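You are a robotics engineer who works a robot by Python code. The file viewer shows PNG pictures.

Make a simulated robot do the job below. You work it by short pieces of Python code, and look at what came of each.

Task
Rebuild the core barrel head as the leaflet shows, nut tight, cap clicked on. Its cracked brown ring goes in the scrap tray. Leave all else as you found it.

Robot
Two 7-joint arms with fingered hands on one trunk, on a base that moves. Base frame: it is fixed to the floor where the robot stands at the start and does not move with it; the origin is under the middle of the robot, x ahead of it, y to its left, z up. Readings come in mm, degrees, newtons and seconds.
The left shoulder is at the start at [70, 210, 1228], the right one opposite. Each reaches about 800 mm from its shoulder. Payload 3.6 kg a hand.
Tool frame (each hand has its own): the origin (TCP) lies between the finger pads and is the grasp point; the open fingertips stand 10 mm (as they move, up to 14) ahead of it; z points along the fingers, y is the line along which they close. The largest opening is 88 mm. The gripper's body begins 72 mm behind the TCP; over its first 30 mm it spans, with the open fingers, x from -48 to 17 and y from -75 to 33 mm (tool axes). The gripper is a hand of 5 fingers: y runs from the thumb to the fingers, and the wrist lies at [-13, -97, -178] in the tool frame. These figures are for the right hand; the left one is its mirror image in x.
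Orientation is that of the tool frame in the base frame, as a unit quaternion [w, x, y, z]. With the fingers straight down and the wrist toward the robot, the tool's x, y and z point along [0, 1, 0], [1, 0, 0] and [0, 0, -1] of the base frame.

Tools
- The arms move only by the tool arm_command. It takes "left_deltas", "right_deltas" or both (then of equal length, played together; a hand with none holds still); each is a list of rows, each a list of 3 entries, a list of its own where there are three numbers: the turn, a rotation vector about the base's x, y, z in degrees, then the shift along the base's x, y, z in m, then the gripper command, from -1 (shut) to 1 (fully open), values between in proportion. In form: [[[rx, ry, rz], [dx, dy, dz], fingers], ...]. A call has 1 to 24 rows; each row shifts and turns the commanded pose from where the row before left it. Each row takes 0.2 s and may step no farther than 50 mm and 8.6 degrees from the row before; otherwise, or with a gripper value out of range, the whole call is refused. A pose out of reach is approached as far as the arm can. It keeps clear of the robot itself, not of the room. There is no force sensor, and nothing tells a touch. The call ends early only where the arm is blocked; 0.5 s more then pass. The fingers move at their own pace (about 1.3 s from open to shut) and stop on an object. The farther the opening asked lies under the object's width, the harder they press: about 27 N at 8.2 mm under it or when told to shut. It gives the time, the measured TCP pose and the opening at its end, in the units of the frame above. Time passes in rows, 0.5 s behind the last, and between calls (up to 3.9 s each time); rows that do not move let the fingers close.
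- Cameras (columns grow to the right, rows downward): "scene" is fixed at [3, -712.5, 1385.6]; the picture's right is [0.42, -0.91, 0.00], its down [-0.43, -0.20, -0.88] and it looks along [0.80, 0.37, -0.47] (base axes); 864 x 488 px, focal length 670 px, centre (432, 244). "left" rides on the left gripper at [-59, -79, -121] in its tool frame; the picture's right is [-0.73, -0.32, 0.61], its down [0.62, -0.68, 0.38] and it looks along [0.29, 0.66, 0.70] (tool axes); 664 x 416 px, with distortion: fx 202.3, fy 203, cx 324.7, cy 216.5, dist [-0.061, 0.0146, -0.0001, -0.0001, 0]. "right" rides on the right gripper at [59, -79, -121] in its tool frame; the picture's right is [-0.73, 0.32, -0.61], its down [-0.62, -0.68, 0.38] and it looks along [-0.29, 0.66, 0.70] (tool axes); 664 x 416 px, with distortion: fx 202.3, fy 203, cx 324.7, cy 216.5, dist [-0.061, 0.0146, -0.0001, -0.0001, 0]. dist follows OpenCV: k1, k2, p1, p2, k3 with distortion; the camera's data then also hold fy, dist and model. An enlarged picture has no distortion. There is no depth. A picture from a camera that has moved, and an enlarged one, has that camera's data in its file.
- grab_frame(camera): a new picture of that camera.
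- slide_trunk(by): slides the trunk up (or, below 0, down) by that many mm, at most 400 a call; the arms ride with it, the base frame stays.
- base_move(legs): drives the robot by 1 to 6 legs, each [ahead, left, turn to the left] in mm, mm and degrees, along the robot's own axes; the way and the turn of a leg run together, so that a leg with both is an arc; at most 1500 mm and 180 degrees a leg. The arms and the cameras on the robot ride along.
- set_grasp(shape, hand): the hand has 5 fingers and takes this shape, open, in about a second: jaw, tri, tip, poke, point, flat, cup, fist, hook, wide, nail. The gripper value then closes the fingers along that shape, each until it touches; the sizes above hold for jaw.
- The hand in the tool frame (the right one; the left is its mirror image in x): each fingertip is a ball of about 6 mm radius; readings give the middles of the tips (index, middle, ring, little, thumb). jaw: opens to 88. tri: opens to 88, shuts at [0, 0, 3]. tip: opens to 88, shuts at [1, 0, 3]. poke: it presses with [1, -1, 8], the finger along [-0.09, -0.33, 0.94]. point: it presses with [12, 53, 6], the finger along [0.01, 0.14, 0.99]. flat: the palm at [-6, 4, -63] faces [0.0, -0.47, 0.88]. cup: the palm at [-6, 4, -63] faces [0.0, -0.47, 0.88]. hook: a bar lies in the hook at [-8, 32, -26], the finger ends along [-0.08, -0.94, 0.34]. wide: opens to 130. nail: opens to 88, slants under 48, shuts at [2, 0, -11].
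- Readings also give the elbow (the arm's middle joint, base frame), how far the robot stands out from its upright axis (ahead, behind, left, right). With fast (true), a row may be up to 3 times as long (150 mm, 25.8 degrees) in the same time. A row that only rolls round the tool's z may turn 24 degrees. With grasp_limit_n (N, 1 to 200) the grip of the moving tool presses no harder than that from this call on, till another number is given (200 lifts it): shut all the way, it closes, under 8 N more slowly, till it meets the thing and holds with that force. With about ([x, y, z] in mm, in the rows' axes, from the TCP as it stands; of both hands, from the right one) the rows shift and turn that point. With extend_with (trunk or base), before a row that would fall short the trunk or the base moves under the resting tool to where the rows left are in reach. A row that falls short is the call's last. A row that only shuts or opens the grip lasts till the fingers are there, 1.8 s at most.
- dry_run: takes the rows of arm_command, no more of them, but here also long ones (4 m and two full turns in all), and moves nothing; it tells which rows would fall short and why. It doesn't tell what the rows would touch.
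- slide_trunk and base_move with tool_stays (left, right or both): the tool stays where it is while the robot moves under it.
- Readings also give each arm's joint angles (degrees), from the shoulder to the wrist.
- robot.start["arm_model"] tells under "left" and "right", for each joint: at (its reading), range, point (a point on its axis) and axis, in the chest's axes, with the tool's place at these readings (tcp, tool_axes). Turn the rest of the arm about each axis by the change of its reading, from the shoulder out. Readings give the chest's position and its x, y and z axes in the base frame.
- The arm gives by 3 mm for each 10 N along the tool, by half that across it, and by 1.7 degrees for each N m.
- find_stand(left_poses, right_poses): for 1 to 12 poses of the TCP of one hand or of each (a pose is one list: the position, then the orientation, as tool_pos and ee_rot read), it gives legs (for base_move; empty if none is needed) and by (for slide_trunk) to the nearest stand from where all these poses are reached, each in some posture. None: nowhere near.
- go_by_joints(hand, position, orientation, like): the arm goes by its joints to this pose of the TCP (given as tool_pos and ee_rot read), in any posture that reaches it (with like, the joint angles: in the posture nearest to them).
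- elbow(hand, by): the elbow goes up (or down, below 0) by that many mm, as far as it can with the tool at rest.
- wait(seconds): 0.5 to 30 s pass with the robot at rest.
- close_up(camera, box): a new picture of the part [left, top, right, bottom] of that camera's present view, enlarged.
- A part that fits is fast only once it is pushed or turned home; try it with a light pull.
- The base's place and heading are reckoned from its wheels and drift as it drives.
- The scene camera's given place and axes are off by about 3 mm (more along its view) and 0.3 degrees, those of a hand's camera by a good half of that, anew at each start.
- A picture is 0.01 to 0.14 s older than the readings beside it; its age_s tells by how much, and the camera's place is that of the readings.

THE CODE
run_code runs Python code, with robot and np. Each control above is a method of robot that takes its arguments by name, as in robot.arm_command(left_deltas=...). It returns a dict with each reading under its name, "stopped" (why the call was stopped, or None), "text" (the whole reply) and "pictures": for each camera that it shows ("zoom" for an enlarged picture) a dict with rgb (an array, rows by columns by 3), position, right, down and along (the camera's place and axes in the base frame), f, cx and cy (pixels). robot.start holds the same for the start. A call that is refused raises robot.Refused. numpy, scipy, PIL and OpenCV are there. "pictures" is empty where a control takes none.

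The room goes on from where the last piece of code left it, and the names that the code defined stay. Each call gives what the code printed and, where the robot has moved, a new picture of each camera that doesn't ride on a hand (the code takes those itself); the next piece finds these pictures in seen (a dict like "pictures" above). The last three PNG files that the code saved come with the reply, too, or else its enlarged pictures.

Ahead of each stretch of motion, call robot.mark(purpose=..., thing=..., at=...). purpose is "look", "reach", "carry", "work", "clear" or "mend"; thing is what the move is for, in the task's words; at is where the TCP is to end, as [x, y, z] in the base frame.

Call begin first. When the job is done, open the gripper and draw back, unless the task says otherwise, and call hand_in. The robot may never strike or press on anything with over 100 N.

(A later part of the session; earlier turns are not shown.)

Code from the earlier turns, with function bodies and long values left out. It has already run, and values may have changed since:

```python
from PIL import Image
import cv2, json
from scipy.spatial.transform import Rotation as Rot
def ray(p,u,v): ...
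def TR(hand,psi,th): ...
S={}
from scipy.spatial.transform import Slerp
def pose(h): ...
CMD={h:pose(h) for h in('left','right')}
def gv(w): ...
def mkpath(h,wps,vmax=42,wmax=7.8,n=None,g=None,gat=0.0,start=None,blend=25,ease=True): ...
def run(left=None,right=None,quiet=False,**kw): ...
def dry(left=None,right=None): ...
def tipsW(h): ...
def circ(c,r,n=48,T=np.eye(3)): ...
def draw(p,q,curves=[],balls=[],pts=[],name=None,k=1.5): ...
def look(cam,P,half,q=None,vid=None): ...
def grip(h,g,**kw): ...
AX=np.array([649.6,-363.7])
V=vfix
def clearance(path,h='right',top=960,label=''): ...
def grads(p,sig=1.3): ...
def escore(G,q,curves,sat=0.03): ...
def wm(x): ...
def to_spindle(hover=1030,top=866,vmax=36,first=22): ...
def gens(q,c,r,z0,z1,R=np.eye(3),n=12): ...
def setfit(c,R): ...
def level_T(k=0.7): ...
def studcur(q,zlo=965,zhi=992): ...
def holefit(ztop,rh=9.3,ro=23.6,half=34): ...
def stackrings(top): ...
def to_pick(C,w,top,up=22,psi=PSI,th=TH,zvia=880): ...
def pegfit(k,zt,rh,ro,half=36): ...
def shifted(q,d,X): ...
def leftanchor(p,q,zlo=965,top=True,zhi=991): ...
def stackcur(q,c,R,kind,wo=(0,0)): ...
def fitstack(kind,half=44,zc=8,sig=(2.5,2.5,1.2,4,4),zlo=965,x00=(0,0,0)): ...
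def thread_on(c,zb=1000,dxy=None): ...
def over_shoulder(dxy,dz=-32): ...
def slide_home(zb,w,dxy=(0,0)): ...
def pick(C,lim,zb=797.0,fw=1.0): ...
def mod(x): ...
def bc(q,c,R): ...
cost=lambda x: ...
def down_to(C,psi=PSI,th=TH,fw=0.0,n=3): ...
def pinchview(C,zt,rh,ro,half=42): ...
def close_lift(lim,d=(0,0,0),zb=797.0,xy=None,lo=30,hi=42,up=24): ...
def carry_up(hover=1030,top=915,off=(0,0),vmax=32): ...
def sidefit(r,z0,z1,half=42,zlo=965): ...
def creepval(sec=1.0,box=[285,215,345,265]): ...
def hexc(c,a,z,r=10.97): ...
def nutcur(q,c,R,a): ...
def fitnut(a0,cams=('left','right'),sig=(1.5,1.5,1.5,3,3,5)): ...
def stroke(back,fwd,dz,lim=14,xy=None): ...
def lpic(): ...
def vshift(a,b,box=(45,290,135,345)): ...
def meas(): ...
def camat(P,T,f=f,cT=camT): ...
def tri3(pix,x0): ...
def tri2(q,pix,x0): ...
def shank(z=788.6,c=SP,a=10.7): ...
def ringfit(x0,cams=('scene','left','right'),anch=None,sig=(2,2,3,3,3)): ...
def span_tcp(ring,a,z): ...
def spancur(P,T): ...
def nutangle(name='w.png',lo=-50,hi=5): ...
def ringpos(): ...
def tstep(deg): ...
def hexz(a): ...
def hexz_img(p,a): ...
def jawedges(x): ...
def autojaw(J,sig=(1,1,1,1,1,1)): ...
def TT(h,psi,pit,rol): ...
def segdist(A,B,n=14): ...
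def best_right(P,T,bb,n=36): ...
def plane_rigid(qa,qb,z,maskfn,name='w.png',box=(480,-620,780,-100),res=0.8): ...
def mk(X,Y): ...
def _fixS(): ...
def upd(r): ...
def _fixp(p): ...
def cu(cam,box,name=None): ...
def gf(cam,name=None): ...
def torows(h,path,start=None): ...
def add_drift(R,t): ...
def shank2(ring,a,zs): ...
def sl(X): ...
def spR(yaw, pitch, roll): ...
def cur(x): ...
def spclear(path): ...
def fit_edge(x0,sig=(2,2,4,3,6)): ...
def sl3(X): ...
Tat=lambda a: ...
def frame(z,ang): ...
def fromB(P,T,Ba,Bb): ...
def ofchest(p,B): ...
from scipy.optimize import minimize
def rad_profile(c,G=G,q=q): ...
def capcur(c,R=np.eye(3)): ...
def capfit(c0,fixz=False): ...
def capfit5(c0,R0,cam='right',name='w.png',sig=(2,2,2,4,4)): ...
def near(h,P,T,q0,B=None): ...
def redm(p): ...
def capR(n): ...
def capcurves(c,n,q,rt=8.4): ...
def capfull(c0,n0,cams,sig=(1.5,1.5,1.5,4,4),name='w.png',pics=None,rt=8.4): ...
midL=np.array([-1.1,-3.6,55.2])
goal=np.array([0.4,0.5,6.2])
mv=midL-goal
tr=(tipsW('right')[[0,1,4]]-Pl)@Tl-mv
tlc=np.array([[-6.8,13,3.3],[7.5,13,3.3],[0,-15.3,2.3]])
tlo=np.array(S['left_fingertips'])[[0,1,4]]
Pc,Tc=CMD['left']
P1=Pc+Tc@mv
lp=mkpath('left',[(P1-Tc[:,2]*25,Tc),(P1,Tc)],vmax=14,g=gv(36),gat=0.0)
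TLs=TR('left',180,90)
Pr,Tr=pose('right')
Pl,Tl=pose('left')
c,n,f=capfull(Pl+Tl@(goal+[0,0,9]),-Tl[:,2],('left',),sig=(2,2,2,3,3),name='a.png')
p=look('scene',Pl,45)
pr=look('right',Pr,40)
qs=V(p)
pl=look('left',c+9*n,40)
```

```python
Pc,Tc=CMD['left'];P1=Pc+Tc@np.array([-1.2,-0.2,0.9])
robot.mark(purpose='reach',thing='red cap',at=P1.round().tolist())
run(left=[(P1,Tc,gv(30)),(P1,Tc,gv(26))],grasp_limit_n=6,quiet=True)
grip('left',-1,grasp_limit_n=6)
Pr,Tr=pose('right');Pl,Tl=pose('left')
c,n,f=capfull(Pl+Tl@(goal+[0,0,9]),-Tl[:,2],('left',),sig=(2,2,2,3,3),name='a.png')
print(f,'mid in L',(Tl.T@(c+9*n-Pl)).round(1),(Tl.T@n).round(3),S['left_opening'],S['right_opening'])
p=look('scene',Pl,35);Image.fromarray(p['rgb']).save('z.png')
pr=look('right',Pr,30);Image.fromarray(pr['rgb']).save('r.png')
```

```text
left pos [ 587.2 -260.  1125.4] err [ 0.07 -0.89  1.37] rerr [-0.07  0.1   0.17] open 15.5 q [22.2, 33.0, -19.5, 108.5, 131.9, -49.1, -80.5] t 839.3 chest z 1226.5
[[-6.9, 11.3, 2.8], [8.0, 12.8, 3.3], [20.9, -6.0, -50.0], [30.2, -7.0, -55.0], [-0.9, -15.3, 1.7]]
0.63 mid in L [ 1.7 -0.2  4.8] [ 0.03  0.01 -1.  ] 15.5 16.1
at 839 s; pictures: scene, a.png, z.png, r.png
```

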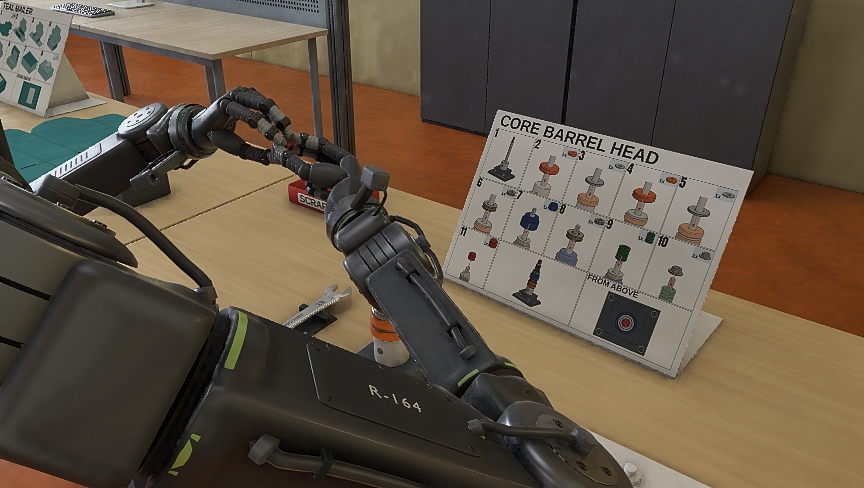

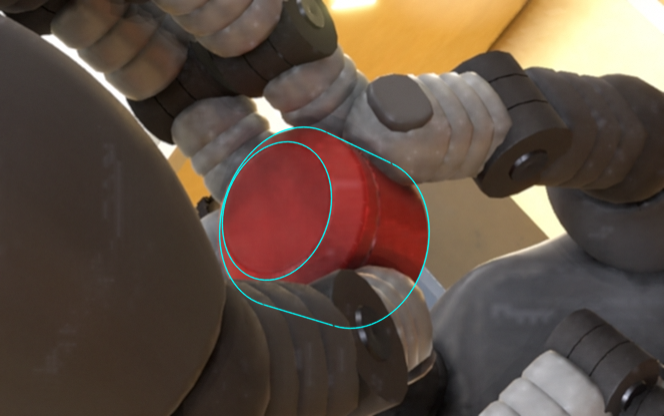

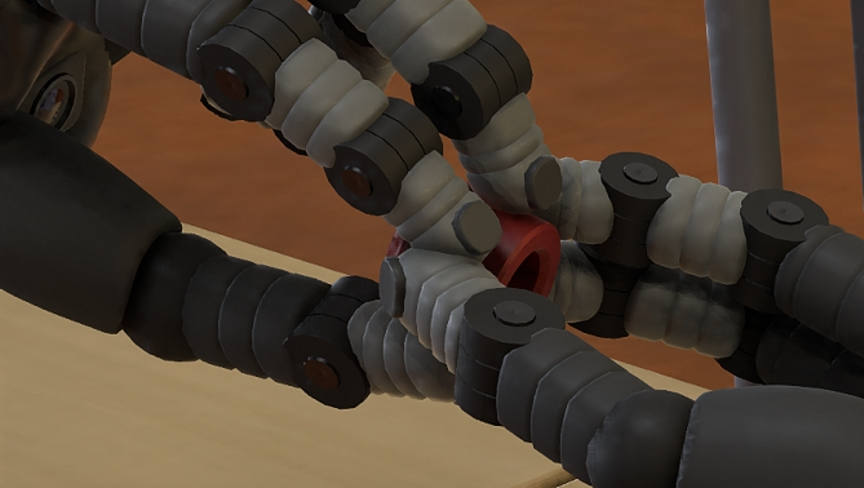

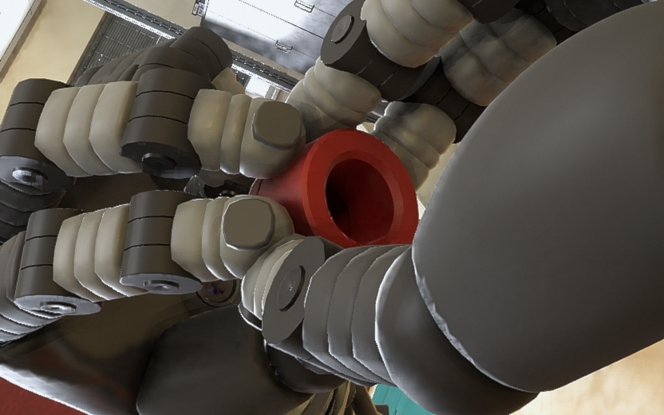

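```python
Pc,Tc=CMD['right'];PRo=np.array([440,-490,935.])
rp=[(Pc,Tc,gv(24)),(Pc,Tc,gv(34))]
rp+=mkpath('right',[(Pc-Tc[:,2]*45,Tc),(np.array([530,-385,1085.]),Tc),(PRo,Tc)],vmax=38,g=gv(34))
clearance(rp);r=dry(right=rp)
print(near('right',PRo,Tc,np.array(S['right_joint angles'])))
if 'every row is in reach' in r['text']:
    robot.mark(purpose='clear',thing='red cap',at=PRo.tolist())
    run(right=rp,grasp_limit_n=6)
    Pl,Tl=pose('left')
    c,n,f=capfull(Pl+Tl@np.array([0.5,0,14.5]),-Tl[:,2],('left',),sig=(2,2,2,4,4),name='a.png')
    print(f,'mid in L',(Tl.T@(c+9*n-Pl)).round(1),(Tl.T@n).round(3),S['left_opening'],S['left_fingertips'])
    p=look('scene',Pl,35);Image.fromarray(p['rgb']).save('z.png')
    pr=gf('right','r.png')
```

```text
clear  {'cam': 152, 'brk': 138, 'wrist': 109, 'base': 83, 'body': 55, 'palm': 32, 'thenar': 99, 'thumb': 119, 'index': 89}
13 rows: every row is in reach
right fingertips at the last pose, as now bent (base frame): [[449.0, -496.0, 943.0], [448.0, -491.0, 929.0], [437.0, -543.0, 898.0], [434.0, -543.0, 887.0], [422.0, -498.0, 938.0]]
(array([ 21.,  63., -71.,  88.,  20.,  65., 131.]), 15, array([ 163., -717., 1079.]))
right pos [ 440.4 -490.5  937.5] err [ 0.4 -0.5  2.5] rerr [ 0.01  0.04 -0.11] open 34.3 q [19.3, 63.8, -69.5, 89.5, 19.7, 64.7, 131.2] t 843.5 chest z 1228.4
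0.65 mid in L [3.1 2.3 4.8] [ 0.02  0.04 -1.  ] 16.1 [[-6.9, 11.3, 2.8], [8.0, 12.8, 3.3], [20.8, -4.2, -53.5], [30.2, -5.8, -56.4], [-0.9, -15.3, 1.7]]
at 843 s; pictures: scene, a.png, z.png, r.png
```

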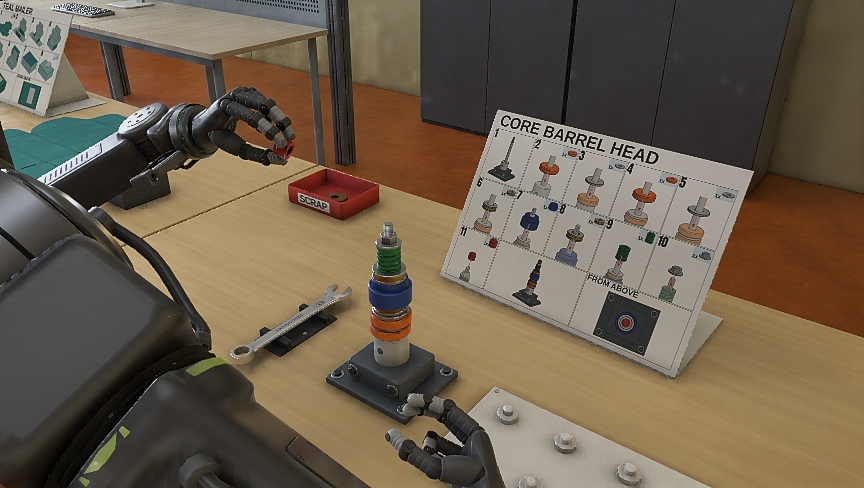

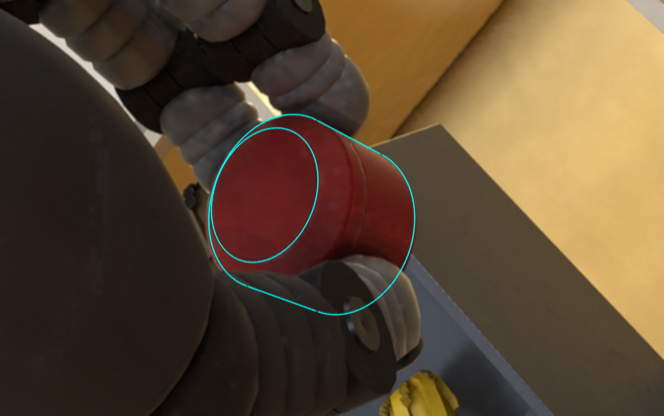

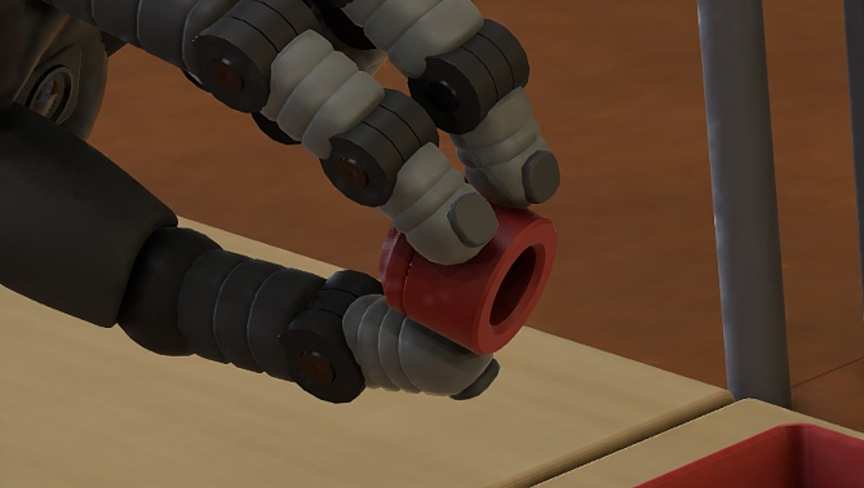

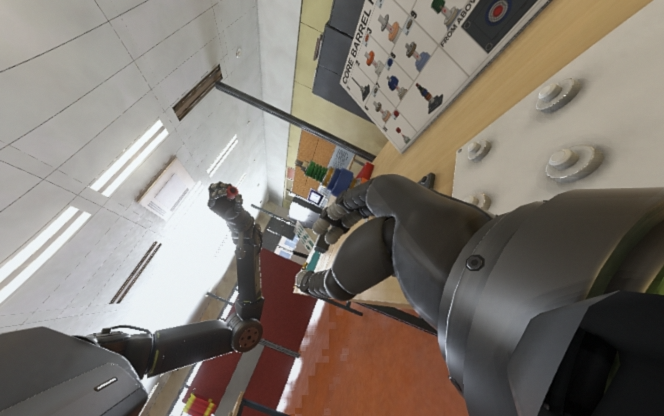

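```python
TLs=TR('left',190,90);Pc,Tc=CMD['left'];sL=Slerp([0,1],Rot.from_matrix([Tc,TLs]))
capL=np.array([1.5,1.0,13.5])
PH=np.r_[AX,1021.7+25]-TLs@capL
lp=mkpath('left',[(np.array([625,-325,1112.]),sL(0.62).as_matrix()),(PH+[0,0,18],TLs),(PH,TLs)],vmax=30,wmax=7)
clearance(lp,'left')
r=dry(left=lp+mkpath('left',[(PH-[0,0,42],TLs)],start=(PH,TLs)))
if 'every row is in reach' in r['text']:
    robot.mark(purpose='carry',thing='red cap',at=(PH-[0,0,37]).round().tolist())
    run(left=lp,grasp_limit_n=6)
    p=look('scene',np.r_[AX,1030],45);Image.fromarray(p['rgb']).save('z.png')
    pl=look('left',np.r_[AX,1025],40);Image.fromarray(pl['rgb']).save('l.png')
    pr=look('right',np.r_[AX,1030],45);Image.fromarray(pr['rgb']).save('r.png')
    print(S['left_fingertips'])
```

```text
clear  {'cam': 162, 'brk': 175, 'wrist': 185, 'base': 144, 'body': 103, 'palm': 75, 'thenar': 100, 'thumb': 29, 'index': 29}
13 rows: every row is in reach
left fingertips at the last pose, as now bent (base frame): [[641.0, -384.0, 1016.0], [656.0, -383.0, 1016.0], [666.0, -364.0, 1072.0], [674.0, -361.0, 1076.0], [642.0, -356.0, 1017.0]]
left pos [ 646.5 -364.6 1061.1] err [-1.45 -1.62  0.9 ] rerr [ 0.03 -0.34 -0.13] open 17.1 q [76.9, 20.9, -69.0, 86.1, 81.4, -68.1, -8.9] t 846.5 chest z 1229.0
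[[-8.2, 11.6, 3.1], [7.3, 11.5, 1.7], [21.2, -4.0, -54.4], [30.4, -5.1, -58.8], [0.3, -16.7, 1.8]]
at 846 s; pictures: scene, z.png, l.png, r.png
```

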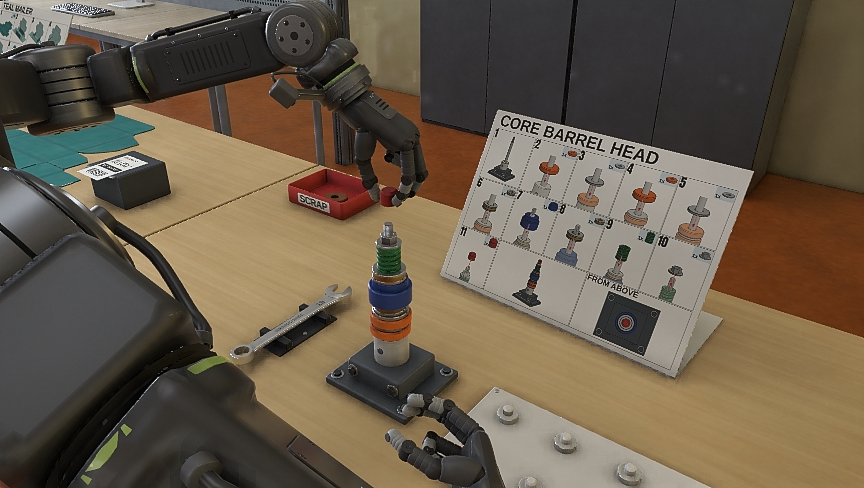

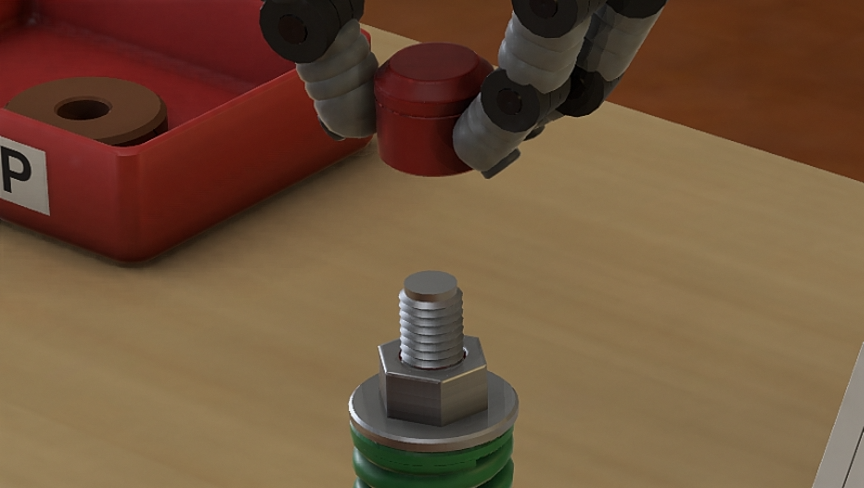

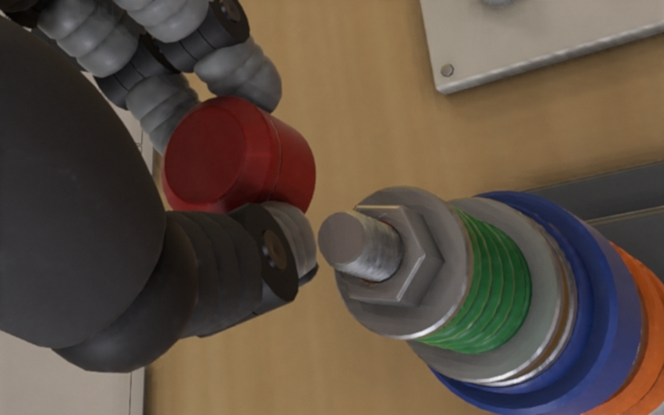

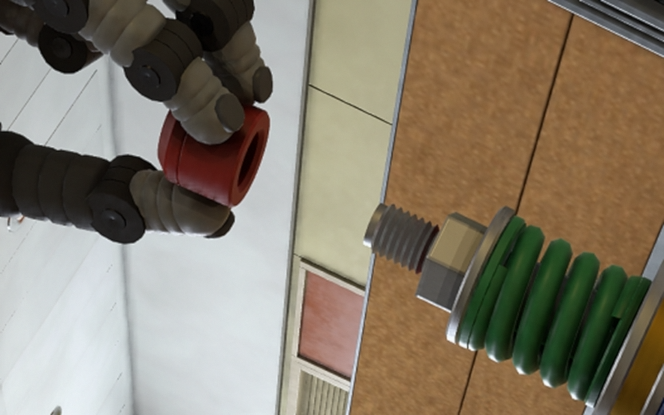

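```python
ST=np.r_[AX,1021.7]
def anchor(q,pix,X=ST):
    q=dict(q);o,dd=ray(q,*pix);dd=dd/np.linalg.norm(dd);w=X-o;q['position']=q['position']+(w-(w@dd)*dd);return q,(w-(w@dd)*dd)
pics={'scene':p,'left':pl,'right':pr};pix={'scene':(430.5,283),'left':(341,237),'right':(373,226)}
QA={}
for cm in pics:
    QA[cm],sh=anchor(V(pics[cm]),pix[cm]);print(cm,sh.round(1))
# refine each on stud top + flange rim
def studcur(q):
    return [circ(ST,4.9,50),circ(np.r_[AX,996.2],15.9,90)]
ims=[]
for cm in pics:
    q=QA[cm];ims.append(cv2.resize(draw(pics[cm],q,curves=studcur(q)+[circ(np.r_[AX,948],20,90)],k=1.0),(664,416) if cm!='scene' else (736,416)))
Image.fromarray(np.hstack(ims)).save('w.png')
```

```text
scene [ 0.  -0.1 -0. ]
left [-1.  -3.5  0.9]
right [-0.4  0.4 -0.1]
at 846 s; pictures: none, as the robot has not moved
```

```python
Image.fromarray(np.hstack(ims)).save('a.png')
def capjoint(c0,n0,pics,QA,sig=(1.5,1.5,1.5,4,4),name='w.png',w=None):
    data=[(cm,pics[cm],QA[cm],grads(pics[cm])) for cm in QA];R0=capR(n0)
    def un(x):
        n=R0@Rot.from_rotvec(np.radians([x[3],x[4],0])).as_matrix()[:,2];return np.array(x[:3])-n*9,n
    f=lambda x:-sum(escore(G,q,capcurves(*un(x),q),sat=0.02) for cm,p,q,G in data)/len(data)
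    rng=np.random.default_rng(0);X0=np.r_[np.array(c0)+n0*9,0,0]+rng.normal(size=(1200,5))*sig;cs=[f(x) for x in X0];best=None
    for a in X0[np.argsort(cs)[:6]]:
        s=minimize(f,a,method='Nelder-Mead',options=dict(initial_simplex=a+np.r_[np.zeros((1,5)),np.diag([.4,.4,.4,2,2])],maxfev=500,xatol=.03,fatol=1e-4))
        if best is None or s.fun<best.fun: best=s
    c,n=un(best.x)
    ims=[cv2.resize(draw(p,q,curves=capcurves(c,n,q),k=1.0),(664,416) if cm!='scene' else (736,416)) for cm,p,q,G in data]
    if name: Image.fromarray(np.hstack(ims)).save(name)
    return c,n,round(-best.fun,2)
Pl,Tl=pose('left')
c,n,f=capjoint(np.r_[AX,1046.]+[-1,-2,0],np.array([0,0,1.]),pics,QA,sig=(2,2,2,4,4));print(c-ST,n,f)
c2,n2,f2=capjoint(c,n,pics,{k:QA[k] for k in('left','right')},name='b.png');print(c2-ST,n2,f2)
```

```text
[-2.14 -3.69 28.84] [-0.02 -0.    1.  ] 0.64
[-1.87 -3.72 28.83] [-0.03 -0.01  1.  ] 0.69
at 846 s; pictures: b.png
```

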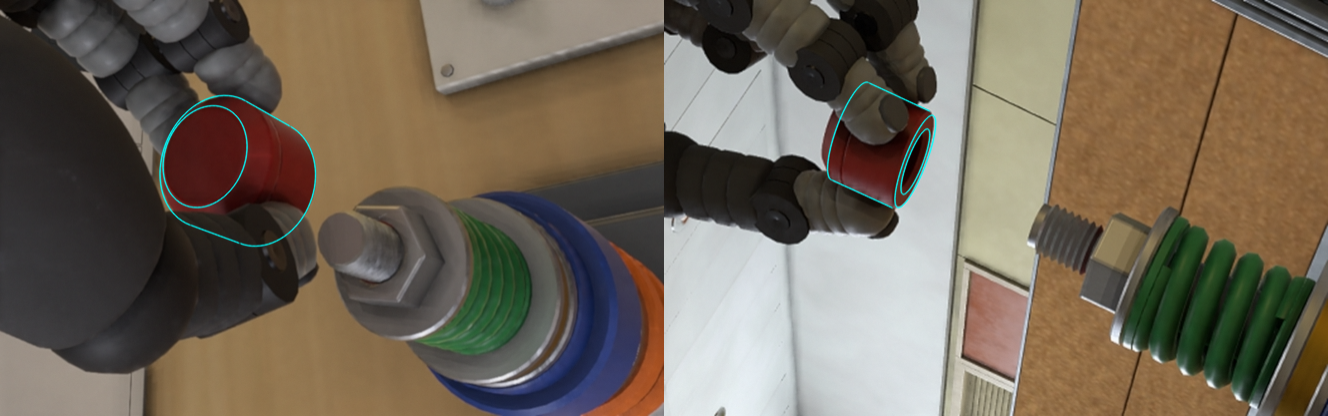

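```python
for cm,nm in[('scene','z.png'),('left','l.png'),('right','r.png')]:
    q=QA[cm];draw(pics[cm],q,curves=capcurves(c,n,q)+studcur(q)+[np.array([np.r_[AX,z] for z in(940,1075)])],name=nm,k=1.3)
```

```text
at 846 s; pictures: z.png, l.png, r.png
```

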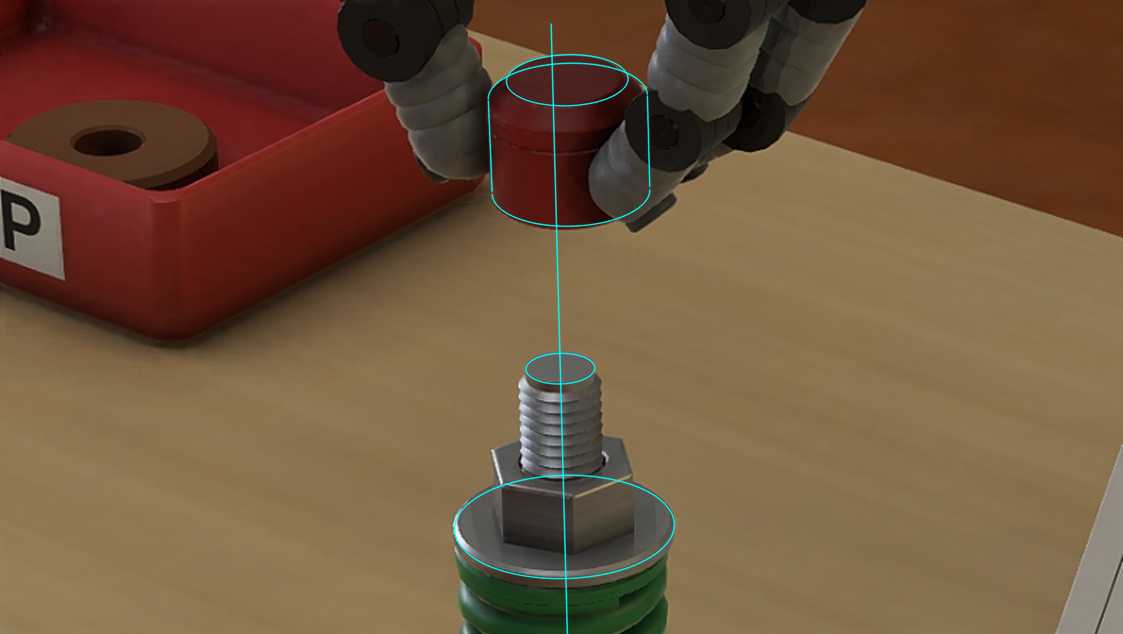

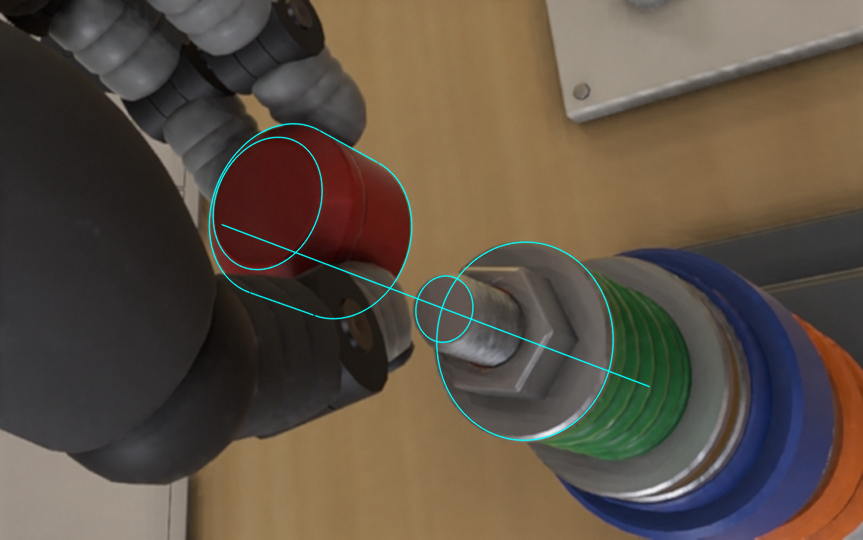

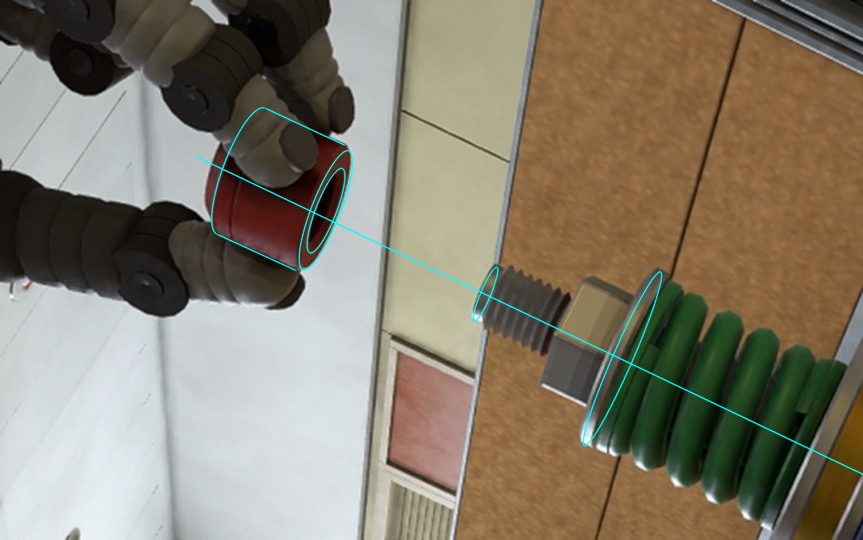

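```python
Pc,Tc=CMD['left'];nn=(n+n2)/2;nn/=np.linalg.norm(nn)
Rc=Rot.from_rotvec(np.cross(nn,[0,0,1.])).as_matrix();capT=np.array([1.5,1.0,12.5])
cp=Pc+Tc@capT;Tn=Rc@Tc;off=(c+c2)/2-ST
cp1=cp-off+[0,0,4.0];P1=cp1-Tn@capT
robot.mark(purpose='carry',thing='red cap',at=P1.round().tolist())
run(left=mkpath('left',[(P1+[0,0,10],Tn),(P1,Tn)],vmax=8),grasp_limit_n=6)
def anchors(pics,prev):
    out={}
    for cm,pp in pics.items():
        q=V(pp);G=grads(pp);vd=ST-q['position'];vd/=np.linalg.norm(vd);e1=np.cross(vd,[0,0,1.]);e1/=np.linalg.norm(e1);e2=np.cross(vd,e1)
        def cur_(q):
            a0=np.degrees(np.arctan2(*(q['position'][:2]-AX)[::-1]));a=np.radians(np.linspace(a0-100,a0+100,60))
            arcv=lambda r,z:np.c_[AX[0]+r*np.cos(a),AX[1]+r*np.sin(a),z+0*a]
            return [arcv(15.9,996.2),arcv(15.9,993.6)]
        def sh(x): 
            q2=dict(q);q2['position']=q['position']+prev[cm]+x[0]*e1+x[1]*e2;return q2
        out[cm]=(sh,cur_,G,e1,e2)
    return out
p1=look('scene',np.r_[AX,1020],35);pl1=look('left',np.r_[AX,1015],35);pr1=look('right',np.r_[AX,1020],35)
Image.fromarray(p1['rgb']).save('z.png');Image.fromarray(pl1['rgb']).save('l.png');Image.fromarray(pr1['rgb']).save('r.png')
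```

```text
left pos [ 649.5 -361.5 1035. ] err [-0.77 -2.3  -0.39] rerr [-0.11 -0.23 -0.13] open 17.1 q [74.0, 21.2, -69.2, 84.6, 81.6, -66.4, -11.3] t 848.5 chest z 1229.0
at 849 s; pictures: scene, z.png, l.png, r.png
```

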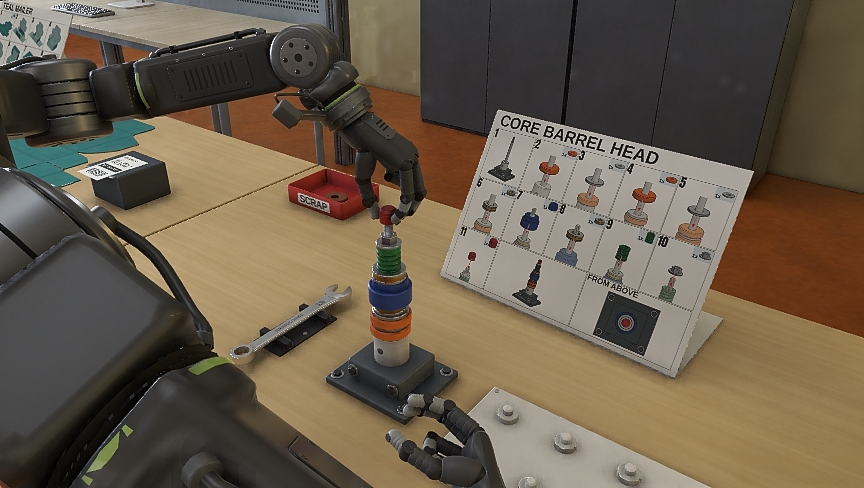

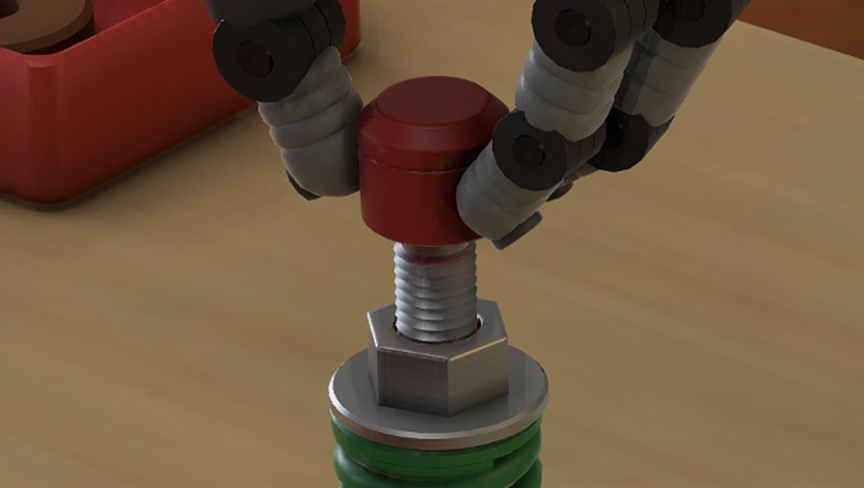

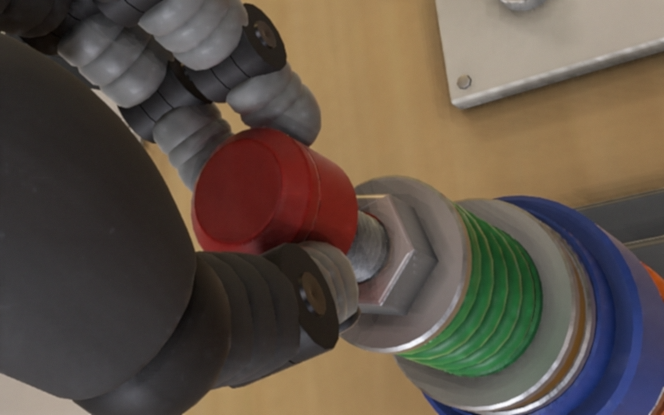

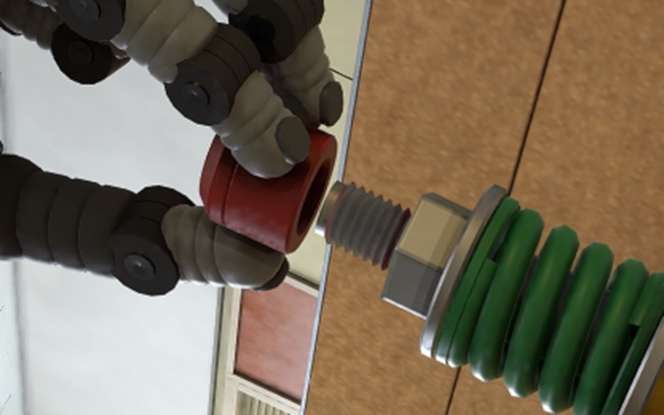

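```python
def flangefit(pp,q0,rng_=4):
    G=grads(pp);vd=ST-q0['position'];vd/=np.linalg.norm(vd);e1=np.cross(vd,[0,0,1.]);e1/=np.linalg.norm(e1);e2=np.cross(vd,e1)
    def sh(x): q2=dict(q0);q2['position']=q0['position']+x[0]*e1+x[1]*e2;return q2
    cv=[circ(np.r_[AX,996.4],15.9,120)]
    f=lambda x:-escore(G,sh(x),cv,sat=0.02)
    g=[(a,b) for a in np.arange(-rng_,rng_+.1,0.3) for b in np.arange(-rng_,rng_+.1,0.3)];x0=np.array(min(g,key=f))
    s=minimize(f,x0,method='Nelder-Mead',options=dict(initial_simplex=x0+np.r_[np.zeros((1,2)),np.eye(2)*.2]))
    return sh(s.x),s.x,-s.fun
# bias of the flange anchor, from the hover picture where the stud top was seen
_,bL,_f=flangefit(pl,QA['left'],1.5);print('left flange bias',bL,_f)
pics1={'scene':p1,'left':pl1,'right':pr1};QB={}
for cm in('scene','right'):
    q=V(pics1[cm]);q['position']=q['position']+(QA[cm]['position']-V(pics[cm])['position']);QB[cm]=q
q0=V(pl1);q0['position']=q0['position']+(QA['left']['position']-V(pl)['position'])
QB['left'],xs,fs=flangefit(pl1,q0);print(xs,fs)
cB,nB,fB=capjoint(ST+[0,0,4],np.array([0,0,1.]),pics1,QB,sig=(1,1,1,3,3),name=None);print(cB-ST,nB,fB)
for cm,nm in[('scene','z.png'),('left','l.png'),('right','r.png')]:
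    q=QB[cm];draw(pics1[cm],q,curves=capcurves(cB,nB,q)+studcur(q)+[np.array([np.r_[AX,z] for z in(960,1050)])],name=nm,k=1.2)
```

```text
left flange bias [0.38 0.38] 0.7031486792092176
[-0.25 -0.69] 0.5884406031130073
[ 0.65 -0.67  3.09] [-0.02  0.02  1.  ] 0.63
at 849 s; pictures: z.png, l.png, r.png
```

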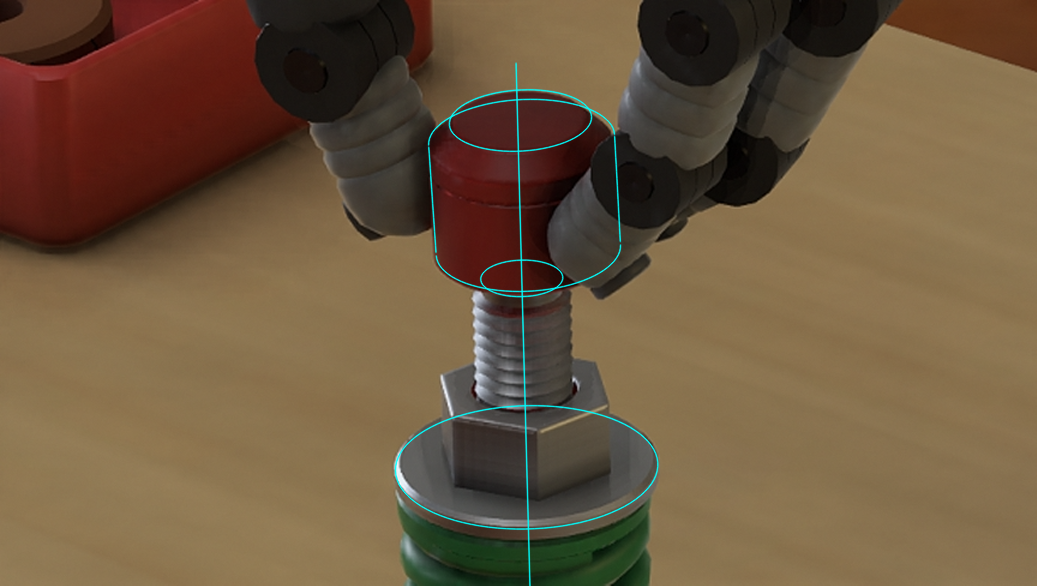

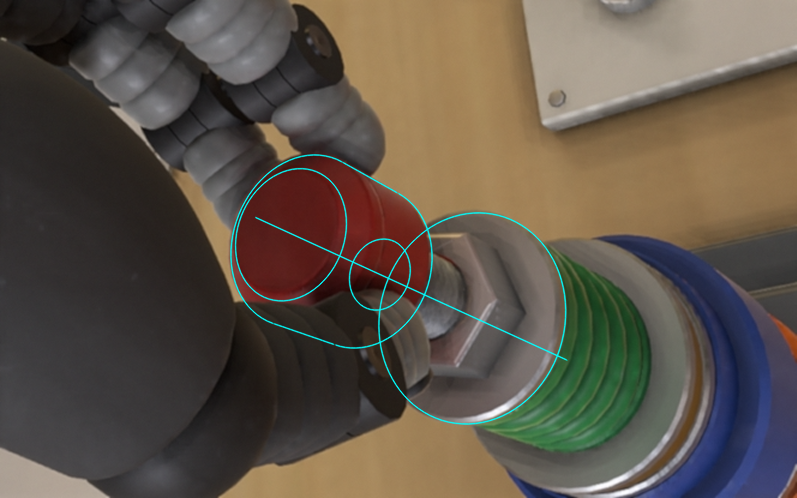

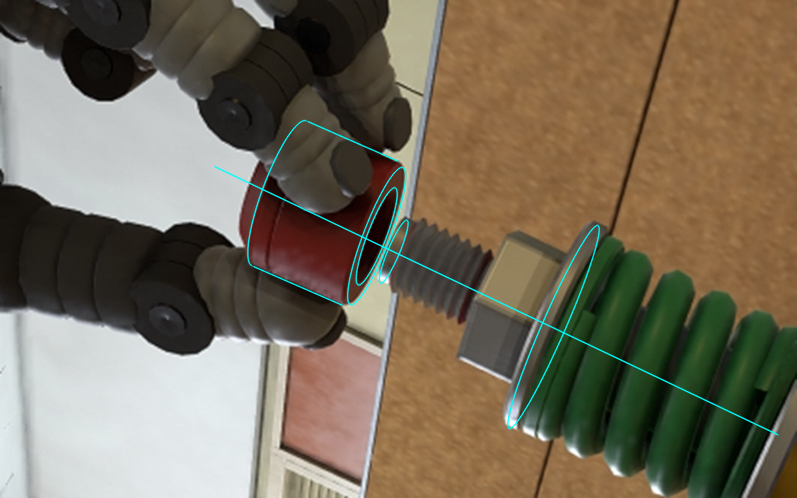

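```python
Pc,Tc=CMD['left'];P0=Pc+[-0.4,0.6,0]
robot.mark(purpose='work',thing='red cap',at=(P0-[0,0,15]).round().tolist())
run(left=[(P0-[0,0,z],Tc,-1) for z in(1,3.5,6,8.5,11,13,14.5)],grasp_limit_n=6)
def capstate(z0):
    pics={'scene':look('scene',np.r_[AX,1015],35),'right':look('right',np.r_[AX,1015],35)};Q={}
    for cm in pics:
        q=V(pics[cm]);q['position']=q['position']+OFFS[cm];Q[cm]=q
    c,n,f=capjoint(np.r_[AX,z0],np.array([0,0,1.]),pics,Q,sig=(0.5,0.5,2.5,2,2),name=None);print('cap bottom',c.round(1),n,f)
    for cm,nm in[('scene','z.png'),('right','r.png')]:
        draw(pics[cm],Q[cm],curves=capcurves(np.r_[AX,1010.],np.array([0,0,1.]),Q[cm]),name=nm,k=1.2)
    return c,n
OFFS={cm:QA[cm]['position']-V(pics[cm])['position'] for cm in('scene','right')}
cS,nS=capstate(1012);print(S['left_fingertips'])
```

```text
left pos [ 650.6 -360.3 1022.9] err [ 0.73 -1.7   2.01] rerr [-0.11 -0.23 -0.13] open 16.0 q [73.8, 21.8, -71.2, 84.6, 82.0, -64.2, -11.7] t 850.2 chest z 1228.3
cap bottom [ 650.  -363.8 1011.4] [0.01 0.01 1.  ] 0.61
[[-7.3, 12.4, 2.8], [7.7, 13.6, 3.9], [21.3, -4.0, -54.9], [30.4, -5.1, -58.8], [0.4, -14.8, 2.3]]
at 850 s; pictures: scene, z.png, r.png
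```

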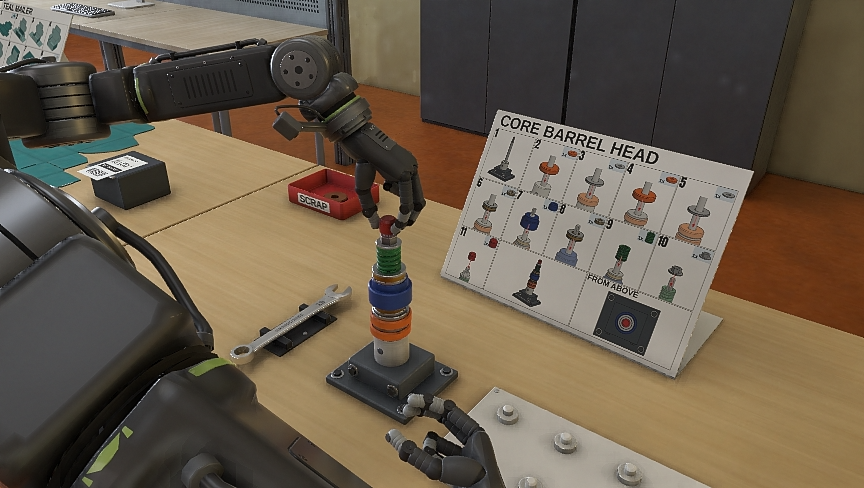

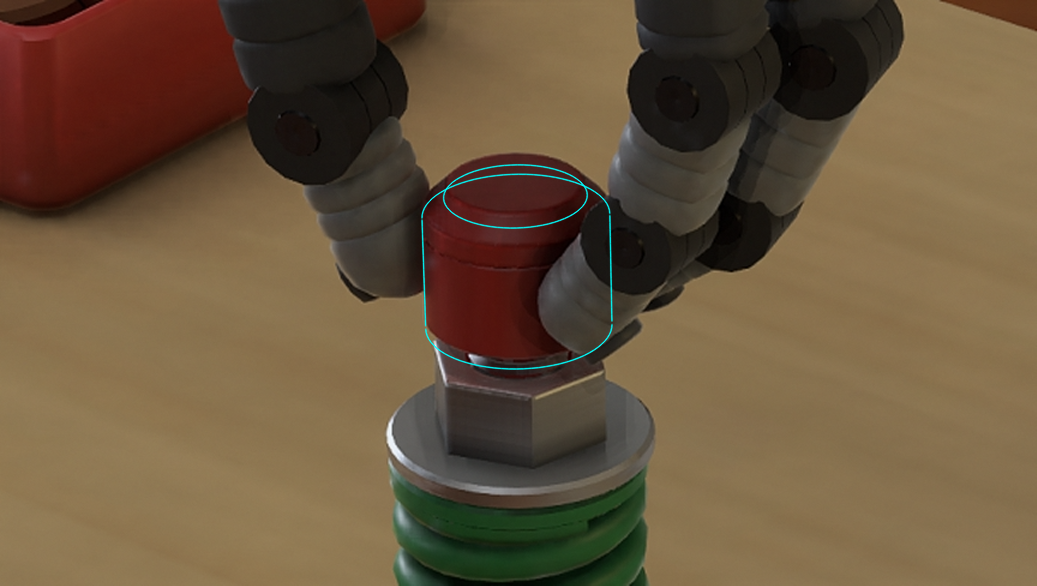

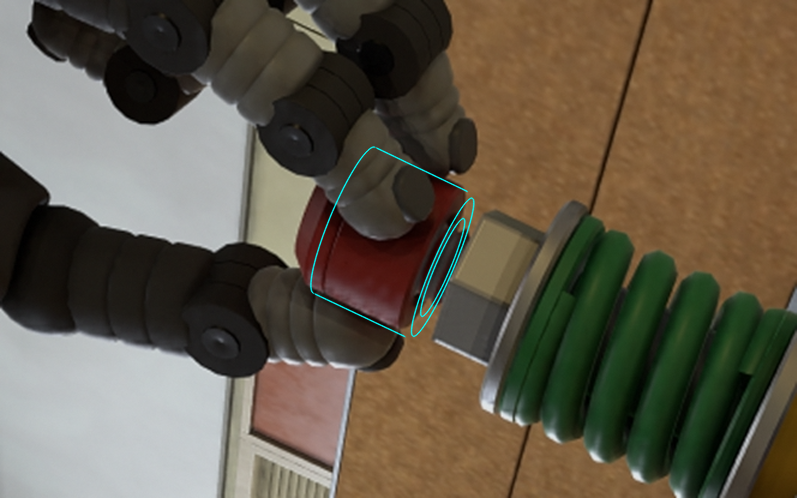

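```python
Pc,Tc=CMD['left'];PS0=Pc.copy()
robot.mark(purpose='work',thing='red cap',at=(Pc-[0,0,6]).round().tolist())
run(left=[(Pc-[0,0,z],Tc,-1) for z in(0,1.5,3,4.5,6,6.5,6.5)],grasp_limit_n=14)
cS,nS=capstate(1010.5);print(S['left_fingertips'])
```

```text
left pos [ 650.2 -360.9 1019.2] err [ 0.33 -2.3   4.81] rerr [-0.22 -0.35 -0.13] open 15.6 q [73.3, 21.8, -71.2, 84.4, 81.7, -63.8, -12.0] t 851.7 chest z 1227.0
cap bottom [ 648.7 -364.5 1010.8] [0.01 0.04 1.  ] 0.6
[[-6.7, 10.7, 3.7], [7.2, 11.9, 1.7], [21.3, -4.0, -54.9], [30.4, -5.1, -58.8], [0.4, -14.8, 2.3]]
at 852 s; pictures: scene, z.png, r.png
```

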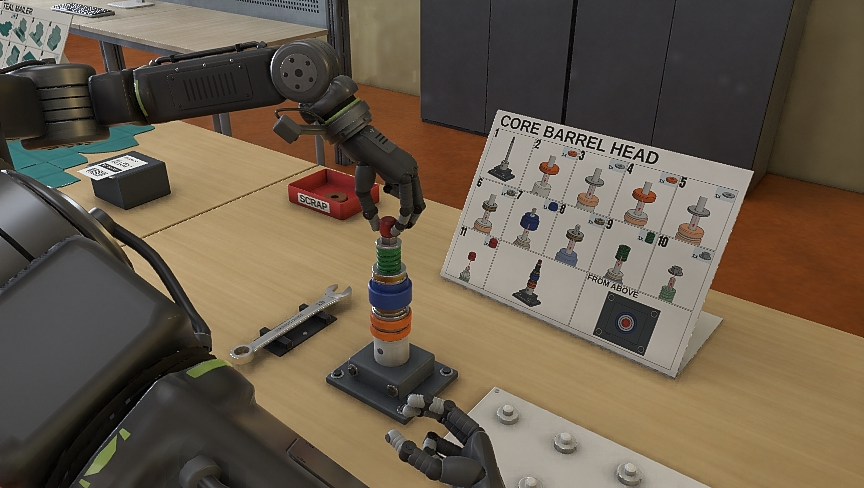

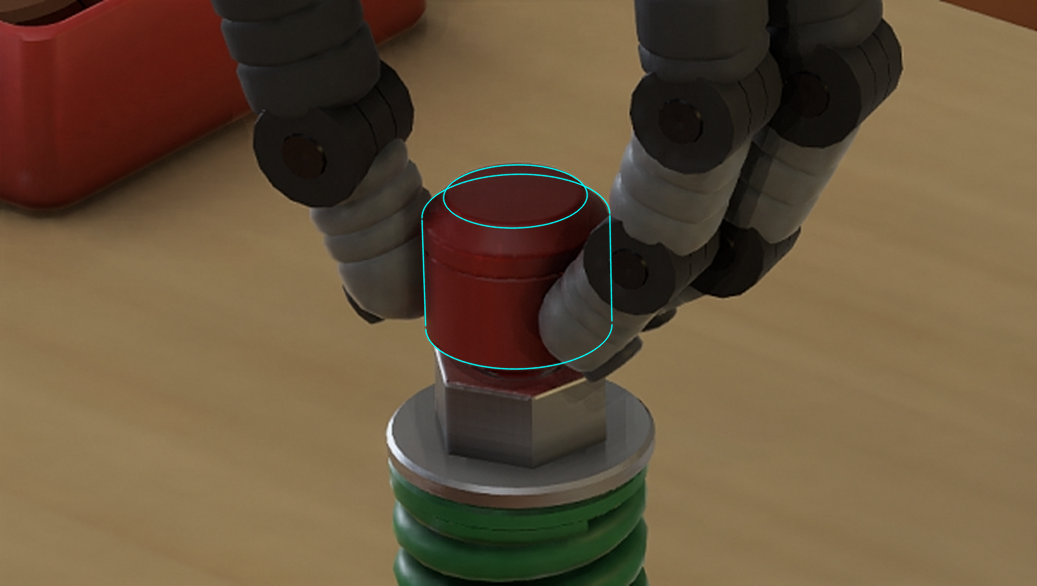

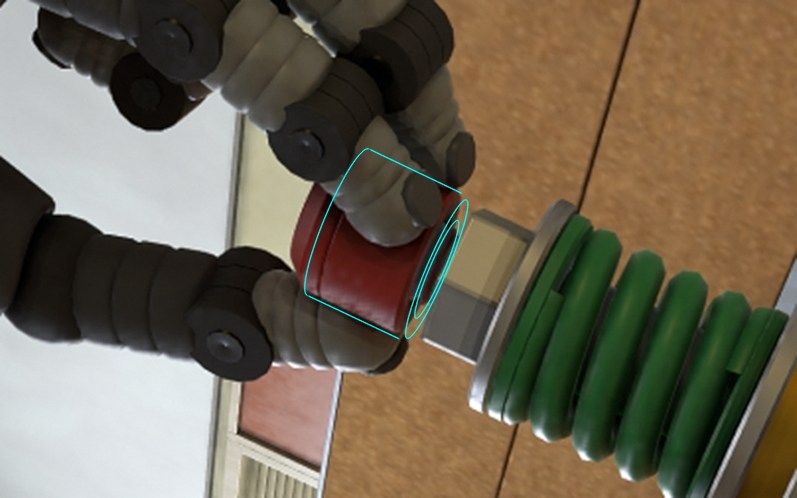

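```python
BOXS=[362,200,416,262]
ia=cu('scene',BOXS)['rgb']
Pc,Tc=CMD['left']
robot.mark(purpose='work',thing='red cap',at=(Pc+[0,0,6.5]).round().tolist())
run(left=[(Pc+[0,0,z],Tc,-1) for z in(2,4,5.5,6.5,6.5)],grasp_limit_n=6)
ib=cu('scene',BOXS)['rgb']
cS,nS=capstate(1010.5);print(S['left_fingertips'])
Image.fromarray(np.hstack([ia,ib])).save('w.png')
```

```text
left pos [ 650.1 -359.9 1020.6] err [ 0.23 -1.3  -0.29] rerr [-0.12 -0.23 -0.24] open 16.2 q [73.5, 21.9, -71.1, 84.7, 81.8, -64.2, -11.8] t 852.8 chest z 1227.9
cap bottom [ 648.5 -364.3 1010.9] [0.01 0.03 1.  ] 0.61
[[-8.6, 12.2, 2.8], [7.8, 12.9, 3.2], [21.3, -4.0, -54.9], [30.4, -5.1, -58.8], [0.4, -14.8, 2.3]]
at 853 s; pictures: scene, z.png, r.png, w.png
```

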